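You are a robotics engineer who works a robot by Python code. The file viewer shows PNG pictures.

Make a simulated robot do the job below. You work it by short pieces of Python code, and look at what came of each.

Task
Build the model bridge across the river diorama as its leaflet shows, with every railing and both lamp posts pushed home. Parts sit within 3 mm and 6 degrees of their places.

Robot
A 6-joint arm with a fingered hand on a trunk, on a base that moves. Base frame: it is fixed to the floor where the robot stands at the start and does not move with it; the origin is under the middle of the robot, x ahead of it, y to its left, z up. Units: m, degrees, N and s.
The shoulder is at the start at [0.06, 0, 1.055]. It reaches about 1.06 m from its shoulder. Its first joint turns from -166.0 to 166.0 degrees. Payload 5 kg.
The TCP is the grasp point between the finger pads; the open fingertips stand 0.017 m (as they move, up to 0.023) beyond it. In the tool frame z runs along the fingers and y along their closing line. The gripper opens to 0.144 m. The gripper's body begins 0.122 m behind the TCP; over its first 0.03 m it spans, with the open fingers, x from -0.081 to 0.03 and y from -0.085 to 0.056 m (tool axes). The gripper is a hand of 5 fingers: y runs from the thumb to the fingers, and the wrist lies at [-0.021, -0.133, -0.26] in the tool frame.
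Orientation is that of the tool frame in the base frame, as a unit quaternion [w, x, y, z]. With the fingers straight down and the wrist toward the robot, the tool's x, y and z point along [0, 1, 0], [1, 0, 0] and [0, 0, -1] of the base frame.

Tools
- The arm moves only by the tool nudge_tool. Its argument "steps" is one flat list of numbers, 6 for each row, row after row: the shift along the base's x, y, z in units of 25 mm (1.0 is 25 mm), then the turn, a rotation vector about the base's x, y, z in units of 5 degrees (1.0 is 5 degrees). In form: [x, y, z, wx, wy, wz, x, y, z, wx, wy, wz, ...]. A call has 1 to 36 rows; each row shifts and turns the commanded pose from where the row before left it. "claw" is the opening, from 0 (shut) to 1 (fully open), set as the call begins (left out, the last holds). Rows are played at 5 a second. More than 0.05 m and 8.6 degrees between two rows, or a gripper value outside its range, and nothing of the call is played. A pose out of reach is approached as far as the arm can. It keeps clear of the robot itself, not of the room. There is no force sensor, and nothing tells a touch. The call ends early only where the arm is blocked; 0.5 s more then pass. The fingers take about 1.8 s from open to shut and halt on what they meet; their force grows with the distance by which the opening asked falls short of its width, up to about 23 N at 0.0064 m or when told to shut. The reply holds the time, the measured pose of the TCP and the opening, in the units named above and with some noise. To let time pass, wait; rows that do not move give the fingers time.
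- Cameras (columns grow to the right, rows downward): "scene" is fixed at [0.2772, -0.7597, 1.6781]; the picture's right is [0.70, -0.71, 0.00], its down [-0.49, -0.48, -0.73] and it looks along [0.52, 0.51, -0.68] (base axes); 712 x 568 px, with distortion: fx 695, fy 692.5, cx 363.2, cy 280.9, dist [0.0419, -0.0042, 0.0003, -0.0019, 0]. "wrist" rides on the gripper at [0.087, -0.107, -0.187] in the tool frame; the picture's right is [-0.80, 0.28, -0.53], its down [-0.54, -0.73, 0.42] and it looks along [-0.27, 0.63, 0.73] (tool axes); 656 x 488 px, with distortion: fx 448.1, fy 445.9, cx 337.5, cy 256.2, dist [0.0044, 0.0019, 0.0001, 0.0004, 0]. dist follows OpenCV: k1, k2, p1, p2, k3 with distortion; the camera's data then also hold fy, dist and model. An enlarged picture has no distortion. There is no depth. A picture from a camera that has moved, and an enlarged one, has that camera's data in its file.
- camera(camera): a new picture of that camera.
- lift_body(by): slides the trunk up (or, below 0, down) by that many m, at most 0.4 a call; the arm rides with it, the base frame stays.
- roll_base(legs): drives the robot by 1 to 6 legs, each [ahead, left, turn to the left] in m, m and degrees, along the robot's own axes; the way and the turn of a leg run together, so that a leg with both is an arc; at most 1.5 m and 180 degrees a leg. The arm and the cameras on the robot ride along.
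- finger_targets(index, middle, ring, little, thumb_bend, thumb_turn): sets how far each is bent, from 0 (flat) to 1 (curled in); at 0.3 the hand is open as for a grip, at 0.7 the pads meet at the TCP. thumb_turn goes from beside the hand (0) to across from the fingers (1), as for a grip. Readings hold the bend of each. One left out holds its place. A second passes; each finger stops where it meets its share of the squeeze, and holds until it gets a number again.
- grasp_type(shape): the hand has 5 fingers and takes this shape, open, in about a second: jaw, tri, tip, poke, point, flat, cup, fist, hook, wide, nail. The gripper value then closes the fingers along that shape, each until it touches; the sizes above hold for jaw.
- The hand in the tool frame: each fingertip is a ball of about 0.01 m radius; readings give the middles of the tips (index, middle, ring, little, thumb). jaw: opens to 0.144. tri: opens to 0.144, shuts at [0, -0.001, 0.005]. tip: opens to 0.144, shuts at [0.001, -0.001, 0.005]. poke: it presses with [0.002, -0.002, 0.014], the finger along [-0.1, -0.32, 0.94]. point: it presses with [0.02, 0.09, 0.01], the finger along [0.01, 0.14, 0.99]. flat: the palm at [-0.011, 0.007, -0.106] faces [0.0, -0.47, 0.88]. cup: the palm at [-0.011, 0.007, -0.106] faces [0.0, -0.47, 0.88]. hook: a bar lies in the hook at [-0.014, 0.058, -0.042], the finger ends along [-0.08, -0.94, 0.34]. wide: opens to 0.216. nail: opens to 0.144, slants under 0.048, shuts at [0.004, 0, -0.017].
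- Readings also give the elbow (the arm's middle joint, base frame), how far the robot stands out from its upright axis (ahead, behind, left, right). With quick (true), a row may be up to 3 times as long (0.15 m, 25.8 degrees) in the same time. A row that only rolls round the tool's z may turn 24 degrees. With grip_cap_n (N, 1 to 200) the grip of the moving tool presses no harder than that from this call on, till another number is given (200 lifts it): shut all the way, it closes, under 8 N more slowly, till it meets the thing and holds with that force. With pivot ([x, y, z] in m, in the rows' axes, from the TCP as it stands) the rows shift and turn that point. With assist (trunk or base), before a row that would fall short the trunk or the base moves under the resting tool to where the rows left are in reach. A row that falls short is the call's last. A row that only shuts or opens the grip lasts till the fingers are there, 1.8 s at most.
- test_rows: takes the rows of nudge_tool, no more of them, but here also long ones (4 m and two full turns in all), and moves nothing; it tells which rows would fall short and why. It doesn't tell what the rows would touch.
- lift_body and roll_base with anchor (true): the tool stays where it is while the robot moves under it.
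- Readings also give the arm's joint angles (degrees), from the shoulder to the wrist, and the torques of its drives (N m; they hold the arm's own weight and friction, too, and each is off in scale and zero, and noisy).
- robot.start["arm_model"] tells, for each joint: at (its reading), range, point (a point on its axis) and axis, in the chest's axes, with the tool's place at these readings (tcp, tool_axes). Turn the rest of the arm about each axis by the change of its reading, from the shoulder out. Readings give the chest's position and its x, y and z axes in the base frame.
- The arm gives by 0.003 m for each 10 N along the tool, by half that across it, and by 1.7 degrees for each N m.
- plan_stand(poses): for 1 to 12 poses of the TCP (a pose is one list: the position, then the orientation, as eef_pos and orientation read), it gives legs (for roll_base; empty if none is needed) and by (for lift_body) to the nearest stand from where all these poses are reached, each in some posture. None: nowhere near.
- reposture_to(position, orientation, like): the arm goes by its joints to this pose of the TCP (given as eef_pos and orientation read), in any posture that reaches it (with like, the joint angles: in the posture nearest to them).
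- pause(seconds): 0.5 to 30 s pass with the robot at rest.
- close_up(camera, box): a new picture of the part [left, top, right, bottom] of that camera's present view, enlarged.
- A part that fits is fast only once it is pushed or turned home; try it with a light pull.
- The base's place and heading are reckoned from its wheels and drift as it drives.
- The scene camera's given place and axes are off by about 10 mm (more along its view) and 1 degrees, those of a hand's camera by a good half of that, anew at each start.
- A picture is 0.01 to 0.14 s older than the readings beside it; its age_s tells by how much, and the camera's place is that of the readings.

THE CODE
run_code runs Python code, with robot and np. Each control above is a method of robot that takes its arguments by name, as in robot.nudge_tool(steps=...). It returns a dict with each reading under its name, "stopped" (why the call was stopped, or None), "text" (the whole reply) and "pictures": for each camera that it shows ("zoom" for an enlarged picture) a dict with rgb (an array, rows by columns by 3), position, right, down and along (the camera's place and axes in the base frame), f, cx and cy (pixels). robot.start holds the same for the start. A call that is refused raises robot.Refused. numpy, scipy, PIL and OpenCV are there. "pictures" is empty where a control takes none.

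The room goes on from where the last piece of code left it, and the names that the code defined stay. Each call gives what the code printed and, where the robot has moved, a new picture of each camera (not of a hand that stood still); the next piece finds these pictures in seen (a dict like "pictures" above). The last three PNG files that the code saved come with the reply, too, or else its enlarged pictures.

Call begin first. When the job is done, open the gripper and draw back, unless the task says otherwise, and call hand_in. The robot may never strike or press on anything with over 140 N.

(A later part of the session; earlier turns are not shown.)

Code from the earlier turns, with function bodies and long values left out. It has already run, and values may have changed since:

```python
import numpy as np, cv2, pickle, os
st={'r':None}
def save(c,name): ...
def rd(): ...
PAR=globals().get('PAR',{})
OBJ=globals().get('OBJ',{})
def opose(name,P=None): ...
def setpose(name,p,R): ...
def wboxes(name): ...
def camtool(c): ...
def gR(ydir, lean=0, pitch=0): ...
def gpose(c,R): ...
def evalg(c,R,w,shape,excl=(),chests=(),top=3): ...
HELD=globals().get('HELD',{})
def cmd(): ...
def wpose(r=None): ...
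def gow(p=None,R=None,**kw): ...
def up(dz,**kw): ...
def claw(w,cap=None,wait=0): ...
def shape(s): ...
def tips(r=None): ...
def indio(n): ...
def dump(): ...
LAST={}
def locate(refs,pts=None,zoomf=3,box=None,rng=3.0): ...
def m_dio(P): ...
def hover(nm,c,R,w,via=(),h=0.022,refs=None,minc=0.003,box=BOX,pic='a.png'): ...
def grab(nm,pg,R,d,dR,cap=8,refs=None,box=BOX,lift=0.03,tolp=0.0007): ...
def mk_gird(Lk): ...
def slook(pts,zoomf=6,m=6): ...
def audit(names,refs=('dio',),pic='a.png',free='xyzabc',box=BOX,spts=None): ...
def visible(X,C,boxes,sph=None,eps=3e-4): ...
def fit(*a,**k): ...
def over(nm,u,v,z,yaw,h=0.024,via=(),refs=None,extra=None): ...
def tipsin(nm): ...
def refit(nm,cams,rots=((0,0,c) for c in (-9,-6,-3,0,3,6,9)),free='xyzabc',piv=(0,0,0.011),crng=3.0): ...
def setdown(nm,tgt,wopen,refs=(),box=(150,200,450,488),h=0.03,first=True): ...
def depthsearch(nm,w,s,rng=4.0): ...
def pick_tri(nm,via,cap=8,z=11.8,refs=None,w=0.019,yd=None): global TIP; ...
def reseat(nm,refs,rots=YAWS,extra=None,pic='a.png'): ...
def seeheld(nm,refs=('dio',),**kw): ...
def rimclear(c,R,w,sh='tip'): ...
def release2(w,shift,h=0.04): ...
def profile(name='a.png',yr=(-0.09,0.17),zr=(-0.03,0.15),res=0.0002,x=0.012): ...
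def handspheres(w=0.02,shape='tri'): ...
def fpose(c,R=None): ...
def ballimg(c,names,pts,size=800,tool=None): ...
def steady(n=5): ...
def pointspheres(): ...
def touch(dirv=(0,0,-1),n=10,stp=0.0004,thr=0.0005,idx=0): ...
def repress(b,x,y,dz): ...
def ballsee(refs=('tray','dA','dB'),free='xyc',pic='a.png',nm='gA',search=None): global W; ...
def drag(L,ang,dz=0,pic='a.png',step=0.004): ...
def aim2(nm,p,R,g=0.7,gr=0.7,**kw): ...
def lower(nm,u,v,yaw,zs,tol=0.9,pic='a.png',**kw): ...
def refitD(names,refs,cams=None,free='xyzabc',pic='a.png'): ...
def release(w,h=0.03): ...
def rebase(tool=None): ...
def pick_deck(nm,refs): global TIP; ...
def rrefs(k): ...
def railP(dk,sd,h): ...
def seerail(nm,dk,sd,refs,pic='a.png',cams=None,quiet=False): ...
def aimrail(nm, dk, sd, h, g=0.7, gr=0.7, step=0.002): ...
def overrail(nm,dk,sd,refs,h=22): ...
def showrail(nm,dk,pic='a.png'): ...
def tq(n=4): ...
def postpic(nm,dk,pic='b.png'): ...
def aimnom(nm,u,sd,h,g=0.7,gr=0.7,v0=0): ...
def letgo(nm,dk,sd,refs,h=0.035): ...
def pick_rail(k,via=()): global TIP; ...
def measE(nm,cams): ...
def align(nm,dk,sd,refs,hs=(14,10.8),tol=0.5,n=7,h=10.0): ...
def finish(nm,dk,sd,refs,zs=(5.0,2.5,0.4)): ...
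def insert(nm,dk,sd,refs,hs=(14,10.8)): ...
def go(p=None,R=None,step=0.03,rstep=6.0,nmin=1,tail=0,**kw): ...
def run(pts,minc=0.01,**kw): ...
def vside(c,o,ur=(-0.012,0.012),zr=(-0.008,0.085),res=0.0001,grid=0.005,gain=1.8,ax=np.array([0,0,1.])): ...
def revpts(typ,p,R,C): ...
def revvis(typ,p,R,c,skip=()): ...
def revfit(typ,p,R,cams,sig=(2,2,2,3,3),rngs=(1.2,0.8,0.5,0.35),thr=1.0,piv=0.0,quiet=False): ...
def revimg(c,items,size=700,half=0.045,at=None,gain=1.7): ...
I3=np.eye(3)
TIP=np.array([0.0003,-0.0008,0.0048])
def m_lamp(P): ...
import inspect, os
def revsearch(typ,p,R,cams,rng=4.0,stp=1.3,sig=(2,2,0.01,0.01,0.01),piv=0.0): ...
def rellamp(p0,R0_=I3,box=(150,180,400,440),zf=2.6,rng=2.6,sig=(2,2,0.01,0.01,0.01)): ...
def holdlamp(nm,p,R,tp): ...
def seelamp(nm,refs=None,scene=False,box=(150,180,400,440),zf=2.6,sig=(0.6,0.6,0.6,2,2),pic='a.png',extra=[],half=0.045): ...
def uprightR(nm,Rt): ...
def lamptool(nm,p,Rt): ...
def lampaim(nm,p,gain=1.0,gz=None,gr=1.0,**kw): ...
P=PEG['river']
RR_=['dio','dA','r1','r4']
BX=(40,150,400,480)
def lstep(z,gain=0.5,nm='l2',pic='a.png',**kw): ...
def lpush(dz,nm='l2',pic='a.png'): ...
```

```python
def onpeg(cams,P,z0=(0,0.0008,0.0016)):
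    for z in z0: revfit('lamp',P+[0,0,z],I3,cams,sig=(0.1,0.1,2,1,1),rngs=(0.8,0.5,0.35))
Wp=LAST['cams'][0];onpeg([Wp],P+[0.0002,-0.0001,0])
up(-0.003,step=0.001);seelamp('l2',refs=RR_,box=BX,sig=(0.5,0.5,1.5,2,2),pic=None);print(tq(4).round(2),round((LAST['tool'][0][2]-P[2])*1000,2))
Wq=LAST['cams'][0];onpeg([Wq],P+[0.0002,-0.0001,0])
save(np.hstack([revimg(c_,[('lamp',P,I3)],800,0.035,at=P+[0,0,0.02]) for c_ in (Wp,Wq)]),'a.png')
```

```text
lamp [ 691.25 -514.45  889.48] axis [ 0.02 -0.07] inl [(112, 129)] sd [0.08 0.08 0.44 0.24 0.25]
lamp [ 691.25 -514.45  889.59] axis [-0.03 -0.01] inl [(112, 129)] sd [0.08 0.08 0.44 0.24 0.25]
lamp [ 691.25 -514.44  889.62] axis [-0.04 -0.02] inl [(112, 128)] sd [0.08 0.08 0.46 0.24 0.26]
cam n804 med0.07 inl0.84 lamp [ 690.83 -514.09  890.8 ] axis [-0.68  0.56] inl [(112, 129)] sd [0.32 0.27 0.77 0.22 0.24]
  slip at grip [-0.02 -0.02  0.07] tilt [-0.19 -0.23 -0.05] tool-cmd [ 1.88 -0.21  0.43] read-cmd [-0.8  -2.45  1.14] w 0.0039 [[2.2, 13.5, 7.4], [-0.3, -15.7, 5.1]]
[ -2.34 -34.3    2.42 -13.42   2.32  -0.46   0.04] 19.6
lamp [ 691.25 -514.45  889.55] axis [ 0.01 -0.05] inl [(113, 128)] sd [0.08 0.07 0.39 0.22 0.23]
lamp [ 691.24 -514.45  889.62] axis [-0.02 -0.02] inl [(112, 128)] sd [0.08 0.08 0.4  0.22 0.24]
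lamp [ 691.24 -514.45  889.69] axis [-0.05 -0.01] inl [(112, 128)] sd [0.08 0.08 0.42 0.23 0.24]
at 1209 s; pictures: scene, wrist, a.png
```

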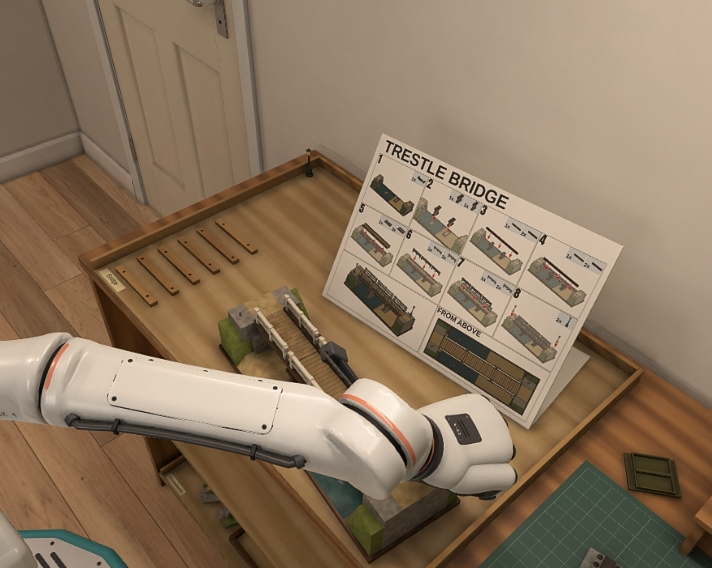

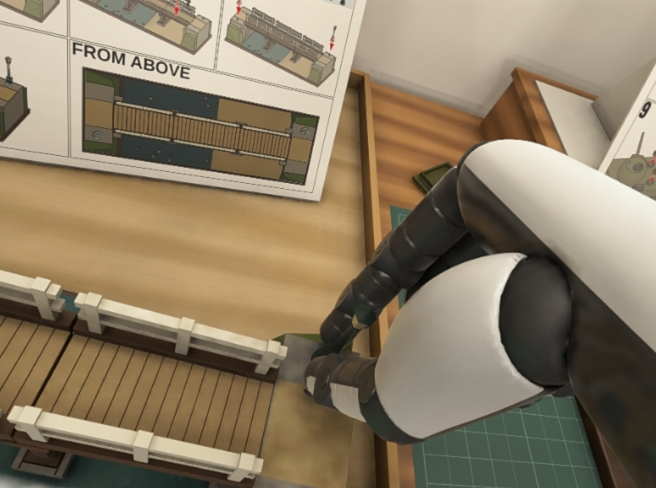

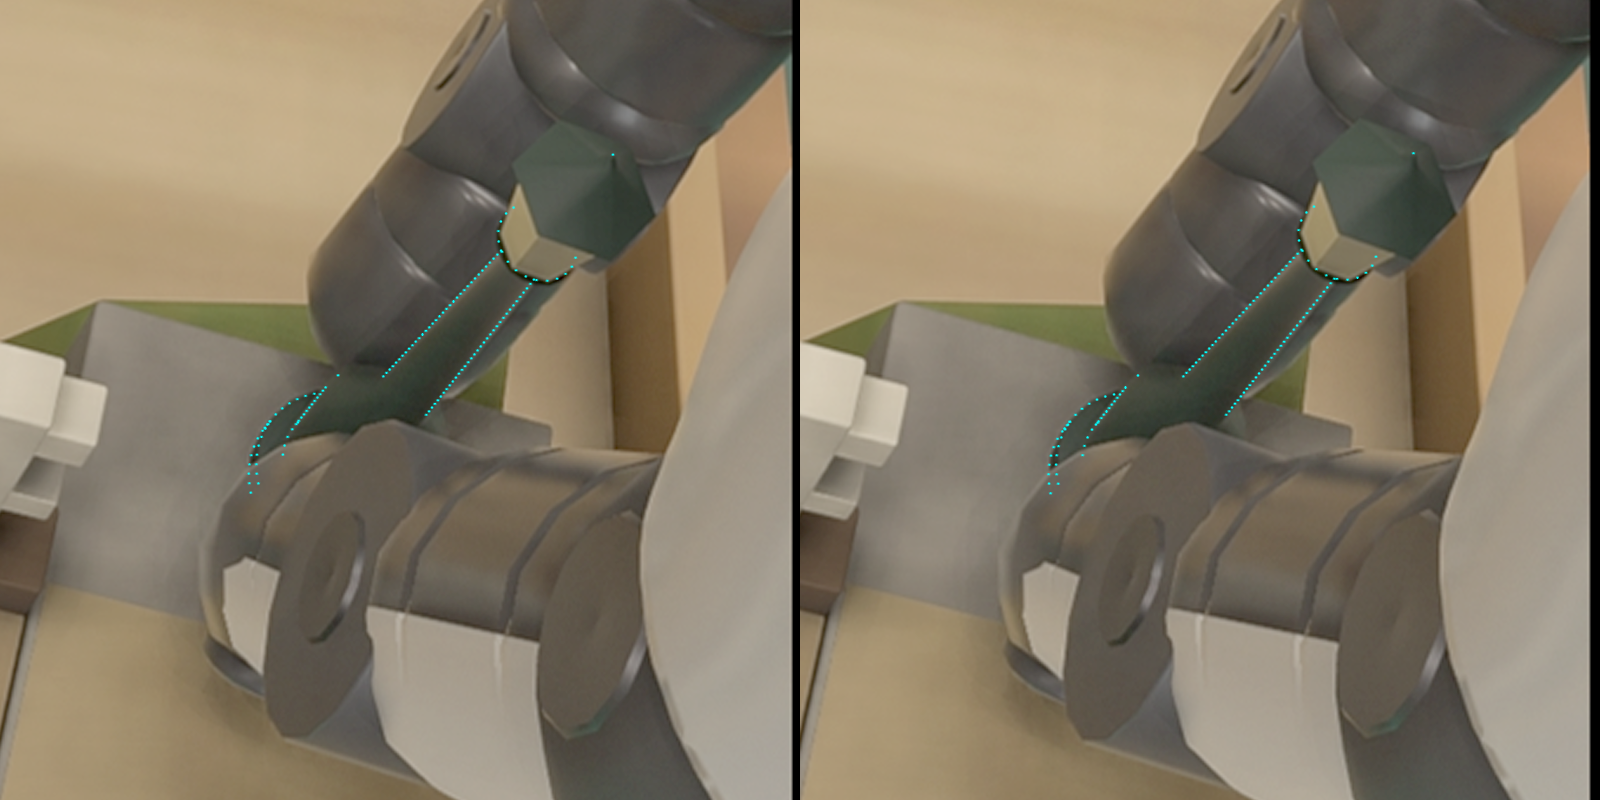

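```python
claw(0,cap=2,wait=2);claw(0.032,wait=4);HELD.clear();setpose('l2',P+[0.0002,-0.0001,0],I3);rd();print(st['r']['grip_width'],tips())
t0=tq(3);up(0.002,step=0.001);t1=tq(3);print('rise',(wpose()[0]-cmd()[0]).round(4),t0.round(2),t1.round(2))
up(0.002,step=0.001);t1=tq(3);print('rise',(wpose()[0]-cmd()[0]).round(4),t1.round(2))
up(0.02,step=0.005);up(0.065,step=0.01)
W,d=locate(RR_,box=BX,zoomf=2.6);pl,Rl,inl=revfit('lamp',P,I3,[W],sig=(0.3,0.3,2,2,2))
save(revimg(W,[('lamp',pl,Rl)],800,0.06),'a.png');dump()
```

```text
0.0321 [[-0.2, 27.0, 5.9], [-12.3, -6.5, -67.5], [-0.6, -27.4, 4.1]]
rise [-0.0014 -0.0027  0.0008] [ -2.35 -34.28   2.15 -13.26   2.25  -0.5    0.07] [ -2.29 -34.56   2.23 -13.42   2.34  -0.49   0.02]
rise [-0.001  -0.0015  0.0001] [ -2.5  -34.57   2.34 -13.19   2.37  -0.48   0.03]
loc n702 med0.07 inl0.77 seen-cmd [ 1.24 -0.32 -0.25] [0.06 0.37 0.22] read-cmd [-1.99 -1.83  0.3 ]
lamp [ 690.99 -514.36  889.67] axis [-0.48  0.17] inl [(130, 177)] sd [0.2  0.18 0.76 0.19 0.25]
at 1222 s; pictures: scene, wrist, a.png
```

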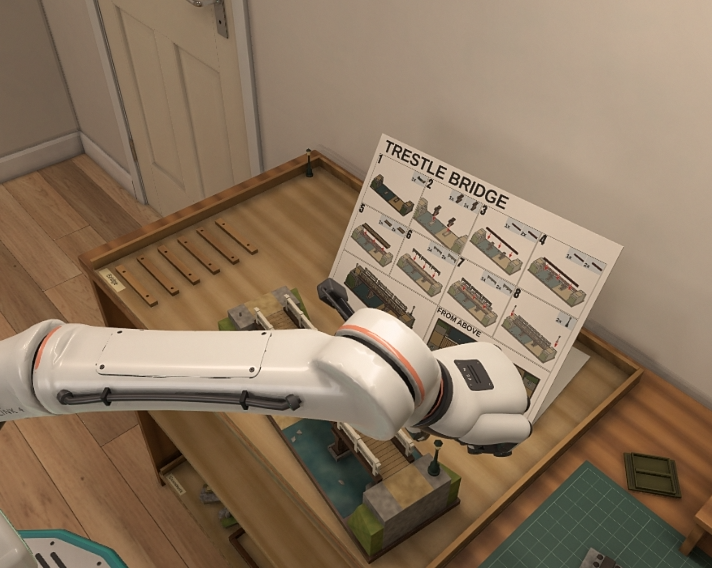

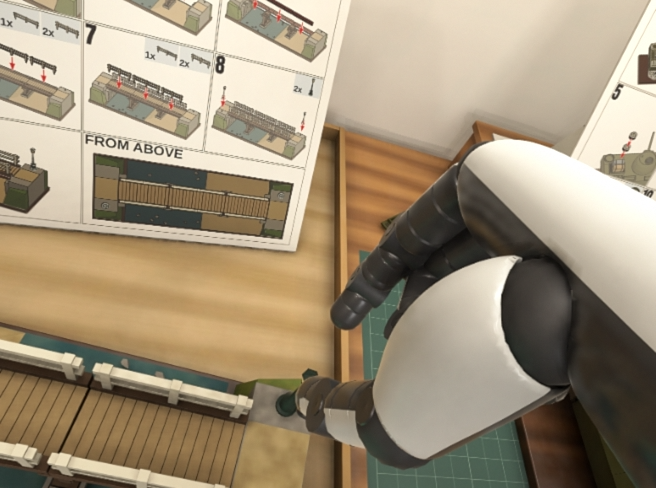

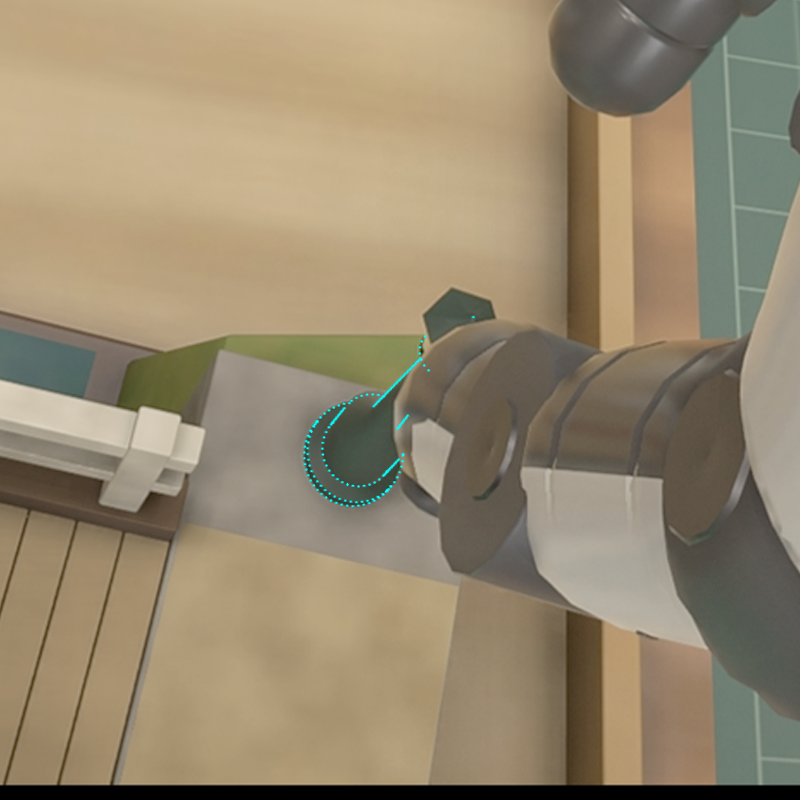

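```python
import types
fs=[k for k,v in globals().items() if isinstance(v,types.FunctionType)]
print(fs)
print(OBJ)
for n in ['r1','r2','r4','r5','dA','dB']:
    print(n,indio(n));p,R=opose(n)
    for b in wboxes(n): print('   ',(R.T@(b[0]-p)*1000).round(1),(b[2]*1000).round(1))
print(os.listdir('.'))
```

```text
['zoom', 'camR', 'ray', 'onz', 'proj', 'tri', 'q2R', 'R2q', 'rz', 'ry', 'rx', 'least_squares', 'fk', 'ik', 'trace', 'B', 'rd', 'pose', 'rows_to', 'play', 'brief', 'mv', 'hires', 'mosaic', 'save', 'T', 'curq', 'chk', 'snap', 'handmask', 'nrm', 'build_tracks', 'rod', 'triall', 'unpack', 'adj', 'ortho', 'setcam', 'calw', 'cals', 'draw', 'rect', 'top', 'handpic', 'onplane', 'toolcam', 'lookat', 'boxat', 'fitmount', 'sync', 'go', 'wsnap', 'capsule', 'handspheres', 'sdbox', 'clear', 'pathclear', 'toD', 'addobj', 'opose', 'setpose', 'oboxes', 'wboxes', 'osamples', 'opoints', 'visible', 'prep', 'camsph', 'measure', 'dproj', 'fit', 'overlay', 'sheet', 'pk', 'addhand', 'm_dio', 'side', 'mk_gird', 'mk_deck', 'mk_rail', 'm_hold', 'mk_tres', 'toolest', 'he', 'fkpose', 'G', 'intr', 'camtool', 'ontool', 'world', 'armsph', 'gR', 'gpose', 'm_tray', 'm_lamp', 'solveq', 'evalg', 'r2w', 'w2r', 'cmd', 'wpose', 'chestw', 'carry', 'gow', 'up', 'claw', 'shape', 'tips', 'route', 'run', 'tiles', 'bbox', 'corners', 'wlook', 'slook', 'dioP', 'indio', 'hold', 'toolfor', 'dump', 'locate', 'seeheld', 'aim', 'coarse', 'camfit', 'lower', 'show', 'gc', 'hover', 'grab', 'release', 'audit', '_vis0', '_fit0', 'setdown', 'pick_tri', 'over', 'tipsin', 'refit', 'depthsearch', 'reseat', '_see0', 'rimclear', 'release2', 'profile', '_hs0', 'pointspheres', 'fpose', 'ballimg', 'ballsee', '_go0', 'steady', 'touch', 'drag', 'repress', 'aim2', 'refitD', 'rebase', 'pick_deck', 'rrefs', 'railP', 'seerail', 'aimrail',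 'overrail', 'align', 'showrail', 'tq', 'postpic', 'aimnom', 'letgo', 'pick_rail', 'insert', 'measE', 'finish', 'vside', 'revpts', 'revvis', 'revfit', 'revimg', 'revsearch', 'rellamp', 'holdlamp', 'seelamp', 'uprightR', 'lamptool', 'lampaim', 'lstep', 'lpush', 'onpeg']
{'dio': 'dio', 'gA': 'gs', 'gB': 'gs', 'gC': 'gs', 'gD': 'gl', 'gE': 'gl', 'gF': 'gs', 'dA': 'ks', 'dB': 'kl', 'dC': 'ks', 't1': 'ts', 't2': 'tl', 'h1': 'hold', 'r1': 'rs', 'h2': 'hold', 'r2': 'rl', 'h3': 'hold', 'r3': 'rs', 'h4': 'hold', 'r4': 'rs', 'h5': 'hold', 'r5': 'rl', 'h6': 'hold', 'r6': 'rs', 'tray': 'tray', 'l1': 'lamp', 'l2': 'lamp'}
r1 (array([-114.01,  -25.05,   85.43]), array([-0.11, -0.04,  0.34]))
    [-41.1  -0.   14.7] [ 2.9  2.9 14.7]
    [ 0.  -0.  14.7] [ 2.9  2.9 14.7]
    [41.1  0.  14.7] [ 2.9  2.9 14.7]
    [ 0.   0.  12.7] [48.   2.6  1.7]
    [-0.  -0.  25.3] [48.   2.6  2.3]
r2 (array([  0.43, -24.88,  85.54]), array([-0.11, -0.06,  0.67]))
    [-51.6  -0.   14.7] [ 2.9  2.9 14.7]
    [-0.   0.  14.7] [ 2.9  2.9 14.7]
    [51.6  0.  14.7] [ 2.9  2.9 14.7]
    [-0.  -0.  12.7] [58.5  2.6  1.7]
    [-0.  -0.  25.3] [58.5  2.6  2.3]
r4 (array([-113.96,   26.05,   85.49]), array([-0.04, -0.05, -0.07]))
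    [-41.1  -0.   14.7] [ 2.9  2.9 14.7]
    [-0.  -0.  14.7] [ 2.9  2.9 14.7]
    [41.1 -0.  14.7] [ 2.9  2.9 14.7]
    [ 0.  -0.  12.7] [48.   2.6  1.7]
    [-0.   0.  25.3] [48.   2.6  2.3]
r5 (array([ 0.03, 26.12, 85.62]), array([-0.09, -0.08,  0.58]))
    [-51.6  -0.   14.7] [ 2.9  2.9 14.7]
    [-0.   0.  14.7] [ 2.9  2.9 14.7]
    [51.6 -0.  14.7] [ 2.9  2.9 14.7]
    [ 0.   0.  12.7] [58.5  2.6  1.7]
    [-0.  -0.  25.3] [58.5  2.6  2.3]
dA (array([-113.71,    0.59,   69.8 ]), array([ 0.1 ,  0.01, -0.06]))
    [-0.   0.   7.6] [50.9 21.5  1.8]
    [ -0.  -25.4  10.6] [50.9  3.9  4.8]
    [ 0.  25.4 10.6] [50.9  3.9  4.8]
dB (array([ 0.28,  0.7 , 69.93]), array([ 0.1 , -0.06,  0.6 ]))
    [ 0.  -0.   7.6] [61.4 21.5  1.8]
    [ -0.  -25.4  10.6] [61.4  3.9  4.8]
    [-0.  25.4 10.6] [61.4  3.9  4.8]
['views0.pkl', 'state.pkl', 'now.json', 'lib13.py', '.link', 'lib9.py', 'lib3.py', '.new', 'lib12.py', 'lib18.py', 'a.png', 'lib4.py', '.mark', 'lib8.py', 'c.png', 'lib11.py', '.shown', 'lib10.py', 'lib6.py', 'lib15.py', 'lib.py', 'lib20.py', 'lib14.py', 'lib2.py', 'printed.txt', 'lib5.py', 'lib7.py', 'pics', 'lib16.py', 'lib17.py', 'lib19.py', 'b.png']
at 1222 s; pictures: none, as the robot has not moved
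```

```python
import dis
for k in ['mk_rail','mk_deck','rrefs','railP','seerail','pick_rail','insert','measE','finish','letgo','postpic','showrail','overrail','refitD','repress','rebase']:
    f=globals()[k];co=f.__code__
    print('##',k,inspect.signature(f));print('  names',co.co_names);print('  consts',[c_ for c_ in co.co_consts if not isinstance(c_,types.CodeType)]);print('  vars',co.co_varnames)
print({k:round(v,2) for k,v in PAR.items() if k.split('.')[0] in('rs','rl','ks','kl','rail','deck','r','k')})
print([k for k in PAR if k.split('.')[0] not in OBJ])
```

```text
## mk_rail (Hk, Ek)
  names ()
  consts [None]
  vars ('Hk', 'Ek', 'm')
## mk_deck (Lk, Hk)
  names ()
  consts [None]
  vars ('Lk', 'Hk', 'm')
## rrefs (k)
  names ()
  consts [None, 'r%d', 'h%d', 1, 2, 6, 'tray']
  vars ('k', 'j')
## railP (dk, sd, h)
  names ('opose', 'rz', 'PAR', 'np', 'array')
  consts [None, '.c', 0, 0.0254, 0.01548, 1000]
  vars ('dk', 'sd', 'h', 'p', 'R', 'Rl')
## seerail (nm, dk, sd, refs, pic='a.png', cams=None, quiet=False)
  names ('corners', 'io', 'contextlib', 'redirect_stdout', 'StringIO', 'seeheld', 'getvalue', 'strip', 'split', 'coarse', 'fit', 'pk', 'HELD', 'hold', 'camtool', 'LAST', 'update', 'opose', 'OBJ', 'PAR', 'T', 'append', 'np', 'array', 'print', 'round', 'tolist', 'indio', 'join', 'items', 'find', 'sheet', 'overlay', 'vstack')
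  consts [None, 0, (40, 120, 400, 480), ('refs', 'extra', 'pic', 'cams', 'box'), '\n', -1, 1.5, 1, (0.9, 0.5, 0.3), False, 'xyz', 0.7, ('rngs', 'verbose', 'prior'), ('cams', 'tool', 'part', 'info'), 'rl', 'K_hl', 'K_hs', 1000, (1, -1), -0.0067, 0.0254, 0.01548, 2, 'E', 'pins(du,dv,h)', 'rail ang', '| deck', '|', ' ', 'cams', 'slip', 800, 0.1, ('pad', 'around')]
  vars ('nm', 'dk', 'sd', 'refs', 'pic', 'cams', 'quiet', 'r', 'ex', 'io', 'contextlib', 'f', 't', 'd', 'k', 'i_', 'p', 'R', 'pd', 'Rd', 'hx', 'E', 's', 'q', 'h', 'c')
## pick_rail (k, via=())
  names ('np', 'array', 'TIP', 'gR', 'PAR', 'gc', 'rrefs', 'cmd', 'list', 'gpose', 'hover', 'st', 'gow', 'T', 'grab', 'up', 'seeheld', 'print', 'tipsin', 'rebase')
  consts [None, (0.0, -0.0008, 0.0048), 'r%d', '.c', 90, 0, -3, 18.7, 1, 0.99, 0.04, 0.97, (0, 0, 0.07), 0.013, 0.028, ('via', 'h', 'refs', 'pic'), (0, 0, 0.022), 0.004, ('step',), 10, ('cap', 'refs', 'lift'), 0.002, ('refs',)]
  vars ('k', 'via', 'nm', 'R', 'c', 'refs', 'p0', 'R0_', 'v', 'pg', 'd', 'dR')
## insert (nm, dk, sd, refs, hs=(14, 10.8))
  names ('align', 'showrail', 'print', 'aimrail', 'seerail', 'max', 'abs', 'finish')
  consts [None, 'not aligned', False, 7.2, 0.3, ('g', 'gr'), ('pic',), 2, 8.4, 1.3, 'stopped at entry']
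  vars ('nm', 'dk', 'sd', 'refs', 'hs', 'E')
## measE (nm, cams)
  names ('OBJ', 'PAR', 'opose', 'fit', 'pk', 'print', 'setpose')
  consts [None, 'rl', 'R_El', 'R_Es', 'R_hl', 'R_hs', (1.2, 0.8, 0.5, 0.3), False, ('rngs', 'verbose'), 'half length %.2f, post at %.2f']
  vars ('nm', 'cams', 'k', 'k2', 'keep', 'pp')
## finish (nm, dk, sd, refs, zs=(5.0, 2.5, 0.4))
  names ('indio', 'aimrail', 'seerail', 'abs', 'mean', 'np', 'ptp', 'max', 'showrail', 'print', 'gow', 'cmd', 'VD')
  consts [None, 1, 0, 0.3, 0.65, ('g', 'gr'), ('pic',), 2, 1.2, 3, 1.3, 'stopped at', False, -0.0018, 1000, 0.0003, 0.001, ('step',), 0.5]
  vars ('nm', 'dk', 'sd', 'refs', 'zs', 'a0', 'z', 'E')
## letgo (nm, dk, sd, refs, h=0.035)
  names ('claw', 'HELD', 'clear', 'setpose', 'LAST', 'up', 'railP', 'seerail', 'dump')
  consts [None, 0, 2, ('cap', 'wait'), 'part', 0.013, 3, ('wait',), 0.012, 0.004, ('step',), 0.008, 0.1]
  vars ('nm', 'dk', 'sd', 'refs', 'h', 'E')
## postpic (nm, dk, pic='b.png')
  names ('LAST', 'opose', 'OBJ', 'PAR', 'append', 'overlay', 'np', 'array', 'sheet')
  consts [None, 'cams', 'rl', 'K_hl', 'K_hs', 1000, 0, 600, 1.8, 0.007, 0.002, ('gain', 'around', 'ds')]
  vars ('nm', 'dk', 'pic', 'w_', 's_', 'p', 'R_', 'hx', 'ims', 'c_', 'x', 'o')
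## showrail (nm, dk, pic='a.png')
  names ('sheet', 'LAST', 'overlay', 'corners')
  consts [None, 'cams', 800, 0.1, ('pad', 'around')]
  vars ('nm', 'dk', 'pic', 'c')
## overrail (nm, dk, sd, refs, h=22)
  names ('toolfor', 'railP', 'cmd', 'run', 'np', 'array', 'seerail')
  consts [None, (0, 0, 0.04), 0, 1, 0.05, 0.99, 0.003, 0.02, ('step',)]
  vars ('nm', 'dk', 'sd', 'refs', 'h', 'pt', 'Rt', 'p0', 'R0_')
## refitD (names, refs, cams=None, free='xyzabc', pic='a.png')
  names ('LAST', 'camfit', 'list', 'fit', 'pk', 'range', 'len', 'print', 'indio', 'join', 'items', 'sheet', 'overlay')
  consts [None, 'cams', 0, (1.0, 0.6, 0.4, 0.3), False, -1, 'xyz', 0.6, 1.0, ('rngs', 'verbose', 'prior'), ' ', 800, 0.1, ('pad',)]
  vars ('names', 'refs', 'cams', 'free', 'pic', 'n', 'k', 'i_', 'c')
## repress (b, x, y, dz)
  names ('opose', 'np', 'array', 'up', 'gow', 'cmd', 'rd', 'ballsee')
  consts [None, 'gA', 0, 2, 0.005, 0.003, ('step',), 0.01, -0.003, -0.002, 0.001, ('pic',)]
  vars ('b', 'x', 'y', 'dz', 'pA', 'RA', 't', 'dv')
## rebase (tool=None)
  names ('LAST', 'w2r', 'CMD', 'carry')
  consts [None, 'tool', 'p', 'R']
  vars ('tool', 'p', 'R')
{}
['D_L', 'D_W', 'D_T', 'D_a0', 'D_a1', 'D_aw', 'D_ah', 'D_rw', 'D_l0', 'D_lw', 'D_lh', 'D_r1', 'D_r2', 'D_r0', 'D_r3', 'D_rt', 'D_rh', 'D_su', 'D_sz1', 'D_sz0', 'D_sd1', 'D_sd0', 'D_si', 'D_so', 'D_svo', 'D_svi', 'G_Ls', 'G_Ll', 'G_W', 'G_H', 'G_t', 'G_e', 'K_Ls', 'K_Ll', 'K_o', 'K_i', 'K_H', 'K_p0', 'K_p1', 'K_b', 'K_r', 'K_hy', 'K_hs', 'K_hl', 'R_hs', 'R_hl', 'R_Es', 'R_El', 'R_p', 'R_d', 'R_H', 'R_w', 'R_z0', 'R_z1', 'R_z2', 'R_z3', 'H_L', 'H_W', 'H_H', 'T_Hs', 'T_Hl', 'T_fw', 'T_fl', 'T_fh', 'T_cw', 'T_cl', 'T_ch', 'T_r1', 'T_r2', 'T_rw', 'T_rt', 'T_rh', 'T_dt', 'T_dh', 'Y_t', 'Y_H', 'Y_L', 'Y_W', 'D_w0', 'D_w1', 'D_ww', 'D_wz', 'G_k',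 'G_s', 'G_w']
at 1222 s; pictures: none, as the robot has not moved
```

```python
ch=np.array(st['r']['chest position'])
def railgrip(nm,z=18.7,du=0):
    p,R=opose(nm);return p+R@np.array([du,0,z])/1000,gR(PAR['dio.c']-90+indio(nm)[1][2],0,-3)
for nm in ['r4','r5','r6','r1','r2','r3']:
    c,R=railgrip(nm);print(nm,c.round(3),evalg(c,R,0.013,'tri',excl=[nm],chests=[ch],top=4))
print(HELD,cmd()[0])
```

```text
r4 [ 0.643 -0.426  0.914] r1:9.0 dA:12.1 gF:18.9 gC:25.8 | [52, 12, 89, 16, 59, -70] e0 arm388
r5 [ 0.667 -0.315  0.914] r2:9.0 dB:12.0 gE:19.1 gD:25.9 | [41, 2, 101, 14, 51, -57] e0 arm363
r6 [ 0.692 -0.203  0.914] r3:9.1 dC:12.0 gB:19.2 gA:25.9 | [27, -5, 109, 4, 44, -35] e0 arm338
r1 [ 0.693 -0.437  0.914] r4:10.0 l2:11.3 dA:11.9 gC:18.2 | [49, 19, 80, 14, 60, -66] e0 arm345
r2 [ 0.717 -0.325  0.914] r5:10.0 dB:11.9 gD:18.3 gE:25.5 | [39, 9, 93, 11, 51, -53] e0 arm320
r3 [ 0.742 -0.214  0.914] r6:10.1 dC:11.8 gA:18.4 gB:25.4 | [26, 3, 100, 2, 45, -32] e0 arm295
{} [ 0.6891 -0.5159  0.9978]
at 1222 s; pictures: none, as the robot has not moved
```

```python
TIPtip=TIP.copy();TIP=np.array([0.0,-0.0008,0.0048])
c,R=railgrip('r5');pg=gpose(c,R)
p0,R0c=cmd();run([(np.array([p0[0],p0[1],1.02]),R0c),(np.array([pg[0],pg[1],1.02]),R)],0.02)
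shape('tri');claw(0.013,cap=8,wait=6);rd();print(st['r']['grip_width'],tips())
RF=['dio','dB','r5','r2','r4','r6','dA','dC','t1','t2']
pg,d,dR=hover('r5',c,R,0.013,h=0.028,refs=RF,box=(40,120,400,480))
```

```text
[ 0.689 -0.516  1.02 ] [56, 40, 35, 2, 94, -56] e0.0 js1 l2:34.4 r1:66.4 r4:73.8
[ 0.668 -0.315  1.02 ] [41, 2, 88, 4, 66, -54] e0.0 js10 dio:115.5 tray:189.1 leaf:234.6
0.0123 [[11.8, 16.4, 5.6], [-11.2, 15.6, 5.8], [0.6, -18.0, 3.8]]
[ 0.668 -0.315  0.947] [41, 2, 98, 11, 56, -56] e0.0 js1 r5:11.0 r2:26.0 dB:37.9
loc n1385 med0.05 inl0.89 seen-cmd [1.06 0.75 0.87] [-0.08  0.19  0.17] read-cmd [-0.36  0.11  1.51]
tips [[11.8, 16.4, 5.6], [-11.2, 15.6, 5.8], [0.6, -18.0, 3.8]] w 0.0123
at 1232 s; pictures: scene, wrist, a.png
```

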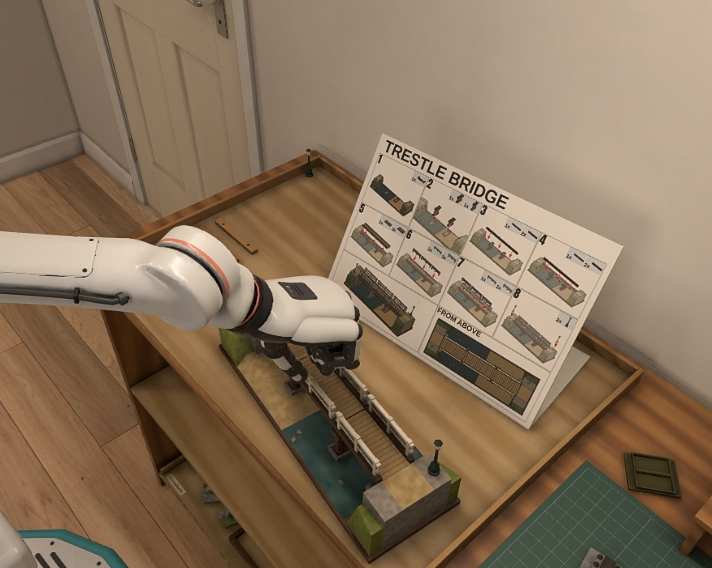

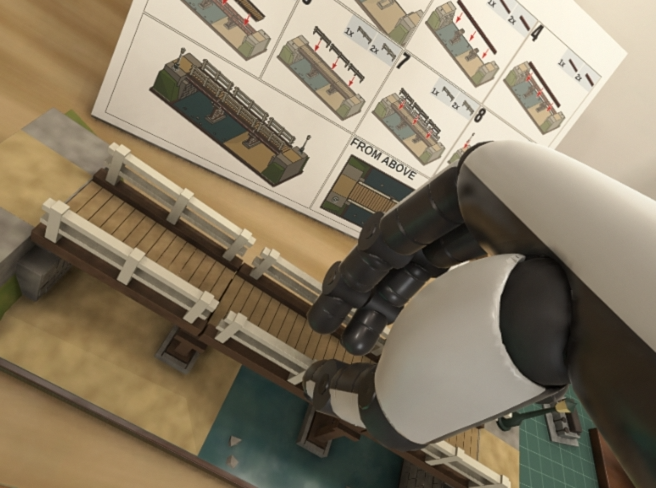

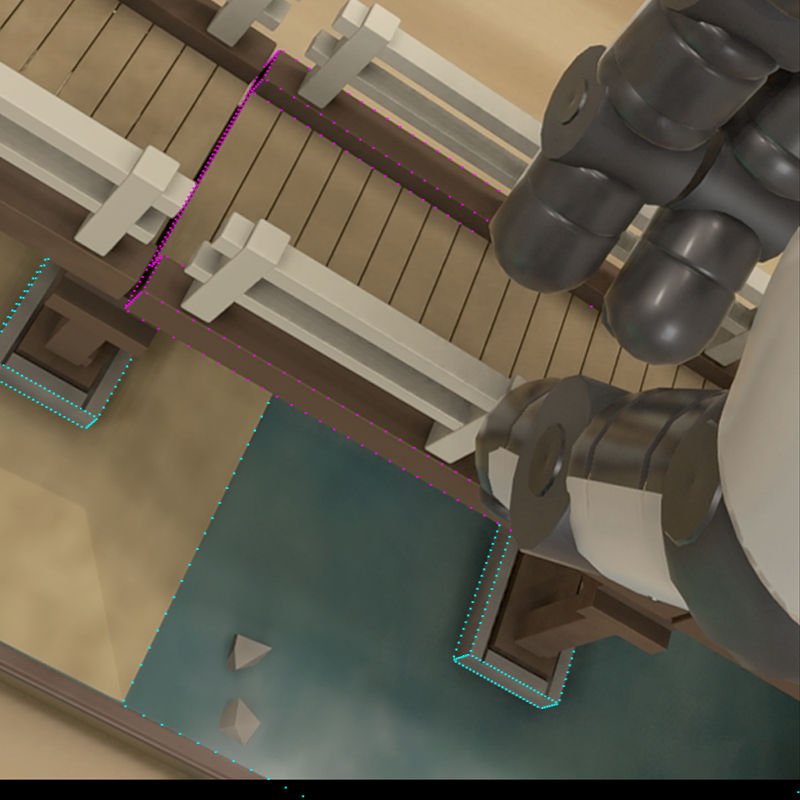

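```python
BX2=(40,120,400,480)
gow(pg-d+[0,0,0.004],dR.T@R,step=0.006)
W,d=locate(RF,box=BX2,zoomf=2.6);dR=camtool(W)[1]@cmd()[1].T
gow(pg-d,dR.T@R,step=0.002)
W,d=locate(RF,box=BX2,zoomf=2.6);tp=camtool(W)
print('rail centre in tool',(tp[1].T@(c-tp[0])*1000).round(2),tips())
RFX=['dio','r4','r6','r1','r3','dA','dC','t1','t2']
audit(['r5','dB','r2'],RFX,box=BX2)
print(tq(4).round(2))
```

```text
loc n1408 med0.06 inl0.92 seen-cmd [1.37 0.23 0.98] [-0.13  0.35  0.37] read-cmd [-1.27 -1.73  0.63]
loc n1426 med0.06 inl0.90 seen-cmd [1.49 0.83 0.94] [0.18 0.21 0.05] read-cmd [-0.44  0.09  1.8 ]
rail centre in tool [-0.65 -0.8   4.76] [[11.8, 16.4, 5.6], [-11.2, 15.6, 5.8], [0.6, -18.0, 3.8]]
  r5 [ 0.04 26.19 85.58] [ 0.04 -0.06  0.51] 0:173/202 1:226/254
  dB [ 0.3   0.71 69.87] [ 0.44 -0.09  0.54] 0:141/152 1:98/112
  r2 [  0.42 -24.83  85.58] [-0.02 -0.07  0.6 ] 0:128/140 1:83/97
[ -2.75 -21.84   2.15 -14.07   1.58  -1.6    0.11]
at 1238 s; pictures: scene, wrist, a.png
```

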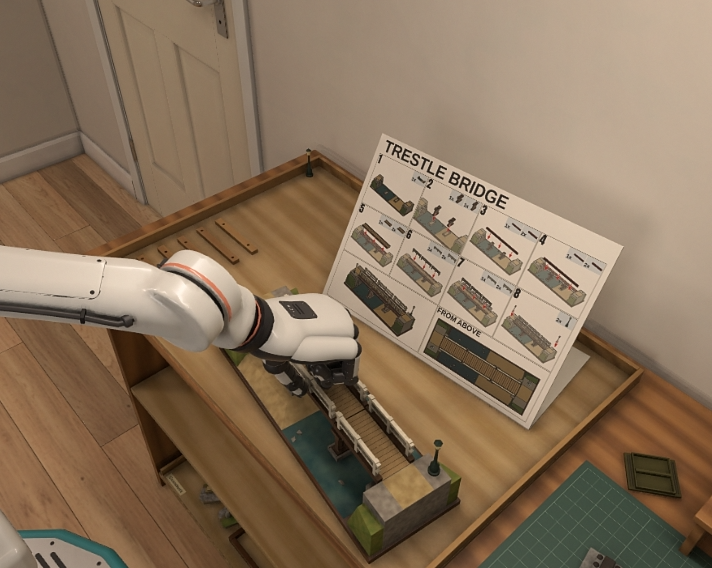

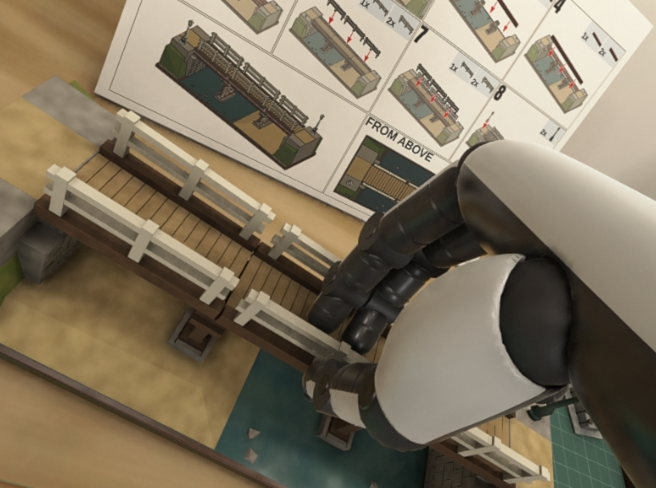

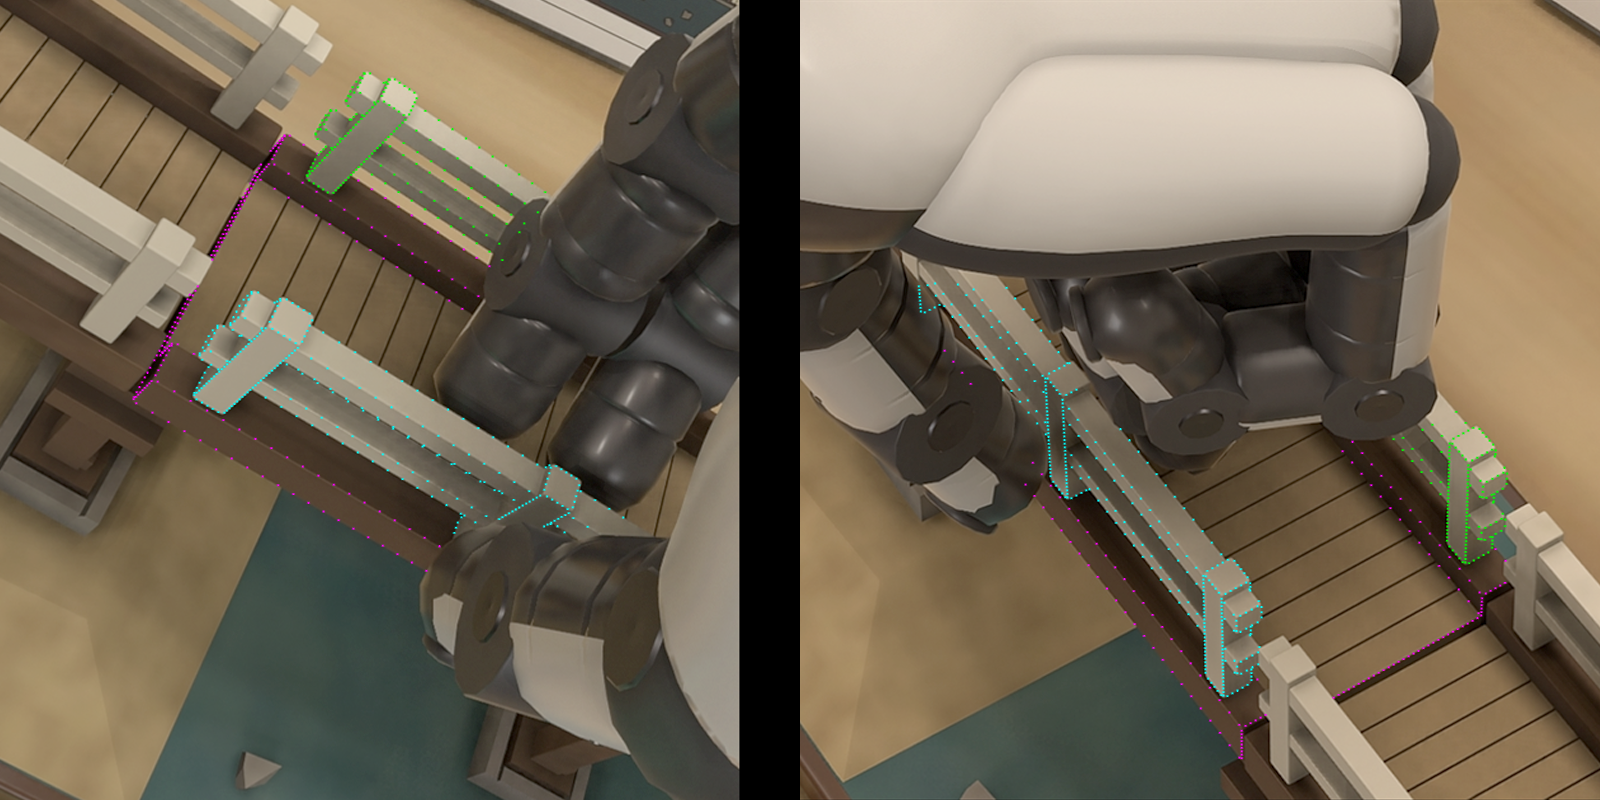

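```python
P0={n:opose(n) for n in OBJ}
claw(0,cap=4,wait=4);rd();print(st['r']['grip_width'],tips())
audit(['r5','dB','r2'],RFX,box=BX2);print(tq(4).round(2),((LAST['tool'][0]-cmd()[0])*1000).round(2))
```

```text
0.0001 [[12.8, 10.2, 6.1], [-13.1, 9.9, 6.3], [0.1, -12.6, 3.3]]
  r5 [-0.02 26.06 85.78] [ 0.86 -0.18 -0.46] 0:144/161 1:192/229
  dB [ 0.06  0.9  69.99] [ 0.4  -0.19 -0.17] 0:155/171 1:93/106
  r2 [ -0.12 -24.6   85.74] [-0.03 -0.19 -0.08] 0:135/141 1:85/97
[ -2.69 -22.08   2.2  -13.85   1.53  -1.56   0.12] [1.58 0.87 0.98]
at 1243 s; pictures: scene, wrist, a.png
```

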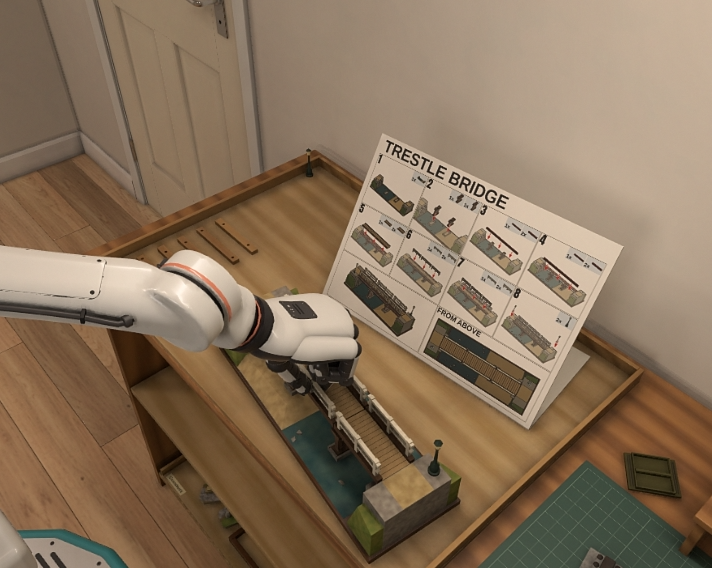

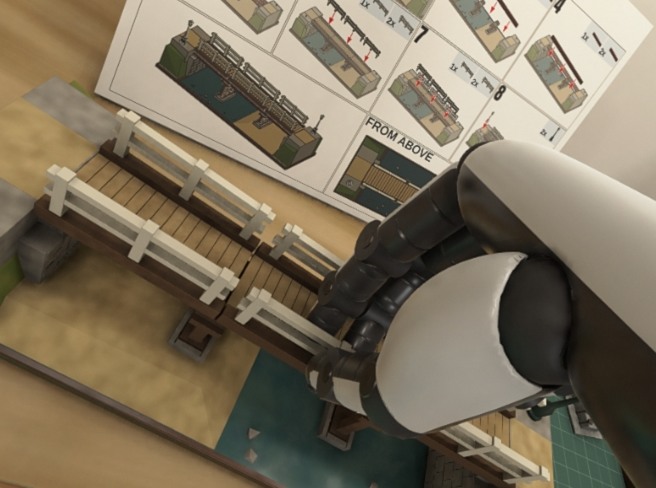

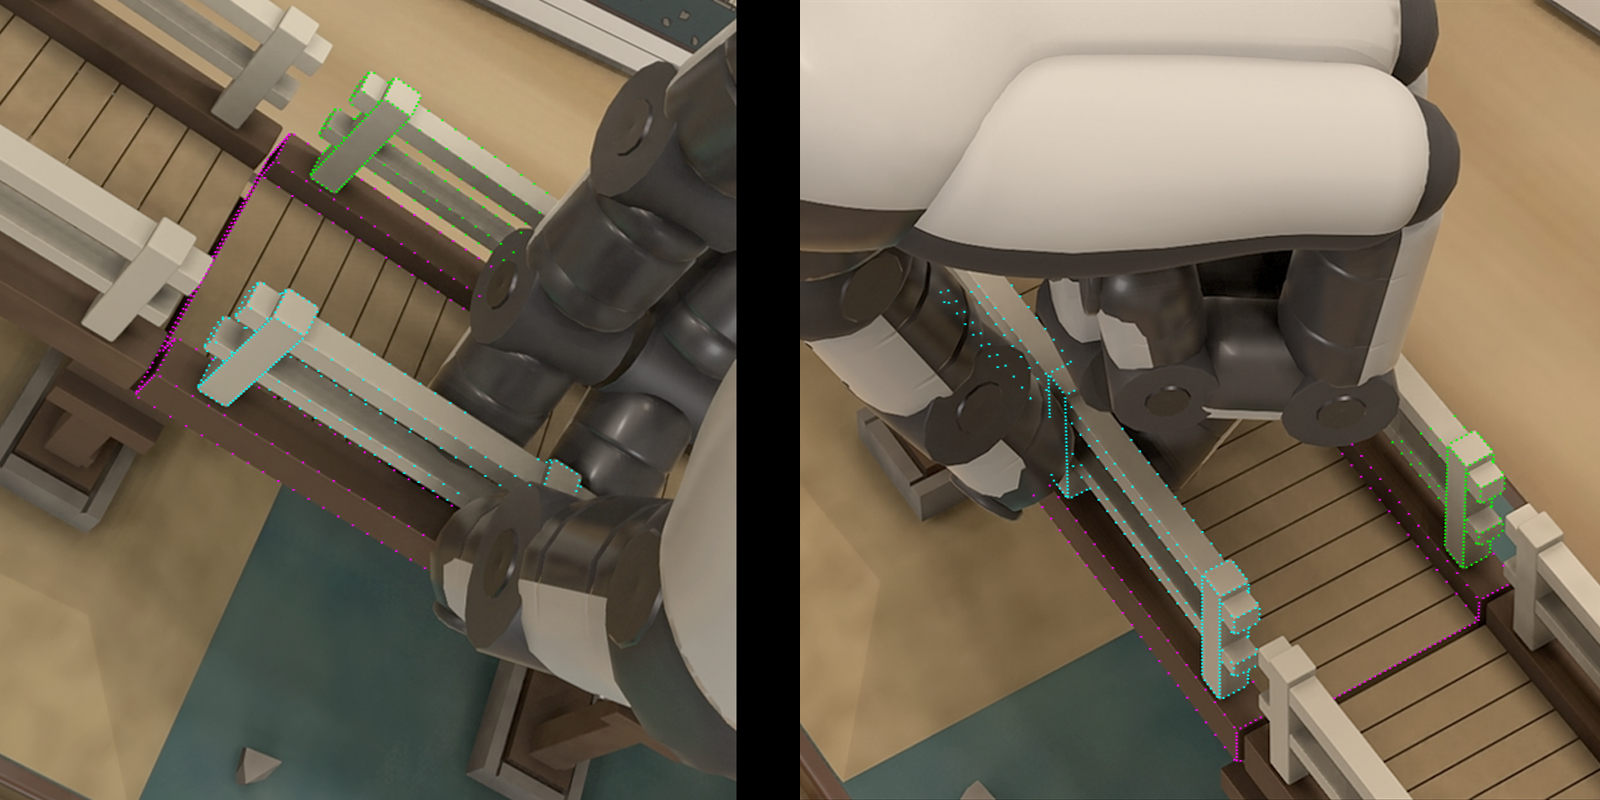

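```python
def rlook(names,pic='a.png',dz=0,refs=None):
    for n in names[:1]:
        p,R=opose(n);setpose(n,p+[0,0,dz/1000],R)
    audit(names,refs or RFX,box=BX2,pic=pic);print('  tq',tq(4).round(2),'tool-cmd',((LAST['tool'][0]-cmd()[0])*1000).round(2),'tool z',round(LAST['tool'][0][2]*1000-809.97,2),'w',st['r']['grip_width'])
up(0.0015,step=0.001);rlook(['r5','dB','r2'],dz=0.3,pic=None)
up(0.001,step=0.001);rlook(['r5','dB','r2'],dz=0.6)
```

```text
r5 [-0.3  26.45 86.86] [ 0.29 -0.88 -0.24] 0:146/164 1:199/234
  dB [-0.03  0.99 69.97] [ 0.39 -0.17 -0.15] 0:158/176 1:97/109
  r2 [ -0.23 -24.56  85.66] [-0.   -0.09 -0.14] 0:132/142 1:87/101
  tq [ -2.12 -22.24   2.44 -14.13   1.48  -1.59   0.11] tool-cmd [0.82 0.55 0.77] tool z 110.45 w 0.0007
  r5 [-0.36 26.22 87.62] [ 0.82 -0.5  -0.35] 0:143/168 1:191/231
  dB [-0.31  1.05 70.02] [ 0.42 -0.16 -0.11] 0:161/183 1:98/112
  r2 [ -0.49 -24.5   85.7 ] [-0.01 -0.11 -0.07] 0:136/144 1:85/102
  tq [ -2.67 -22.01   2.07 -14.02   1.55  -1.53   0.16] tool-cmd [1.28 0.51 0.37] tool z 111.05 w 0.0007
at 1249 s; pictures: scene, wrist, a.png
```

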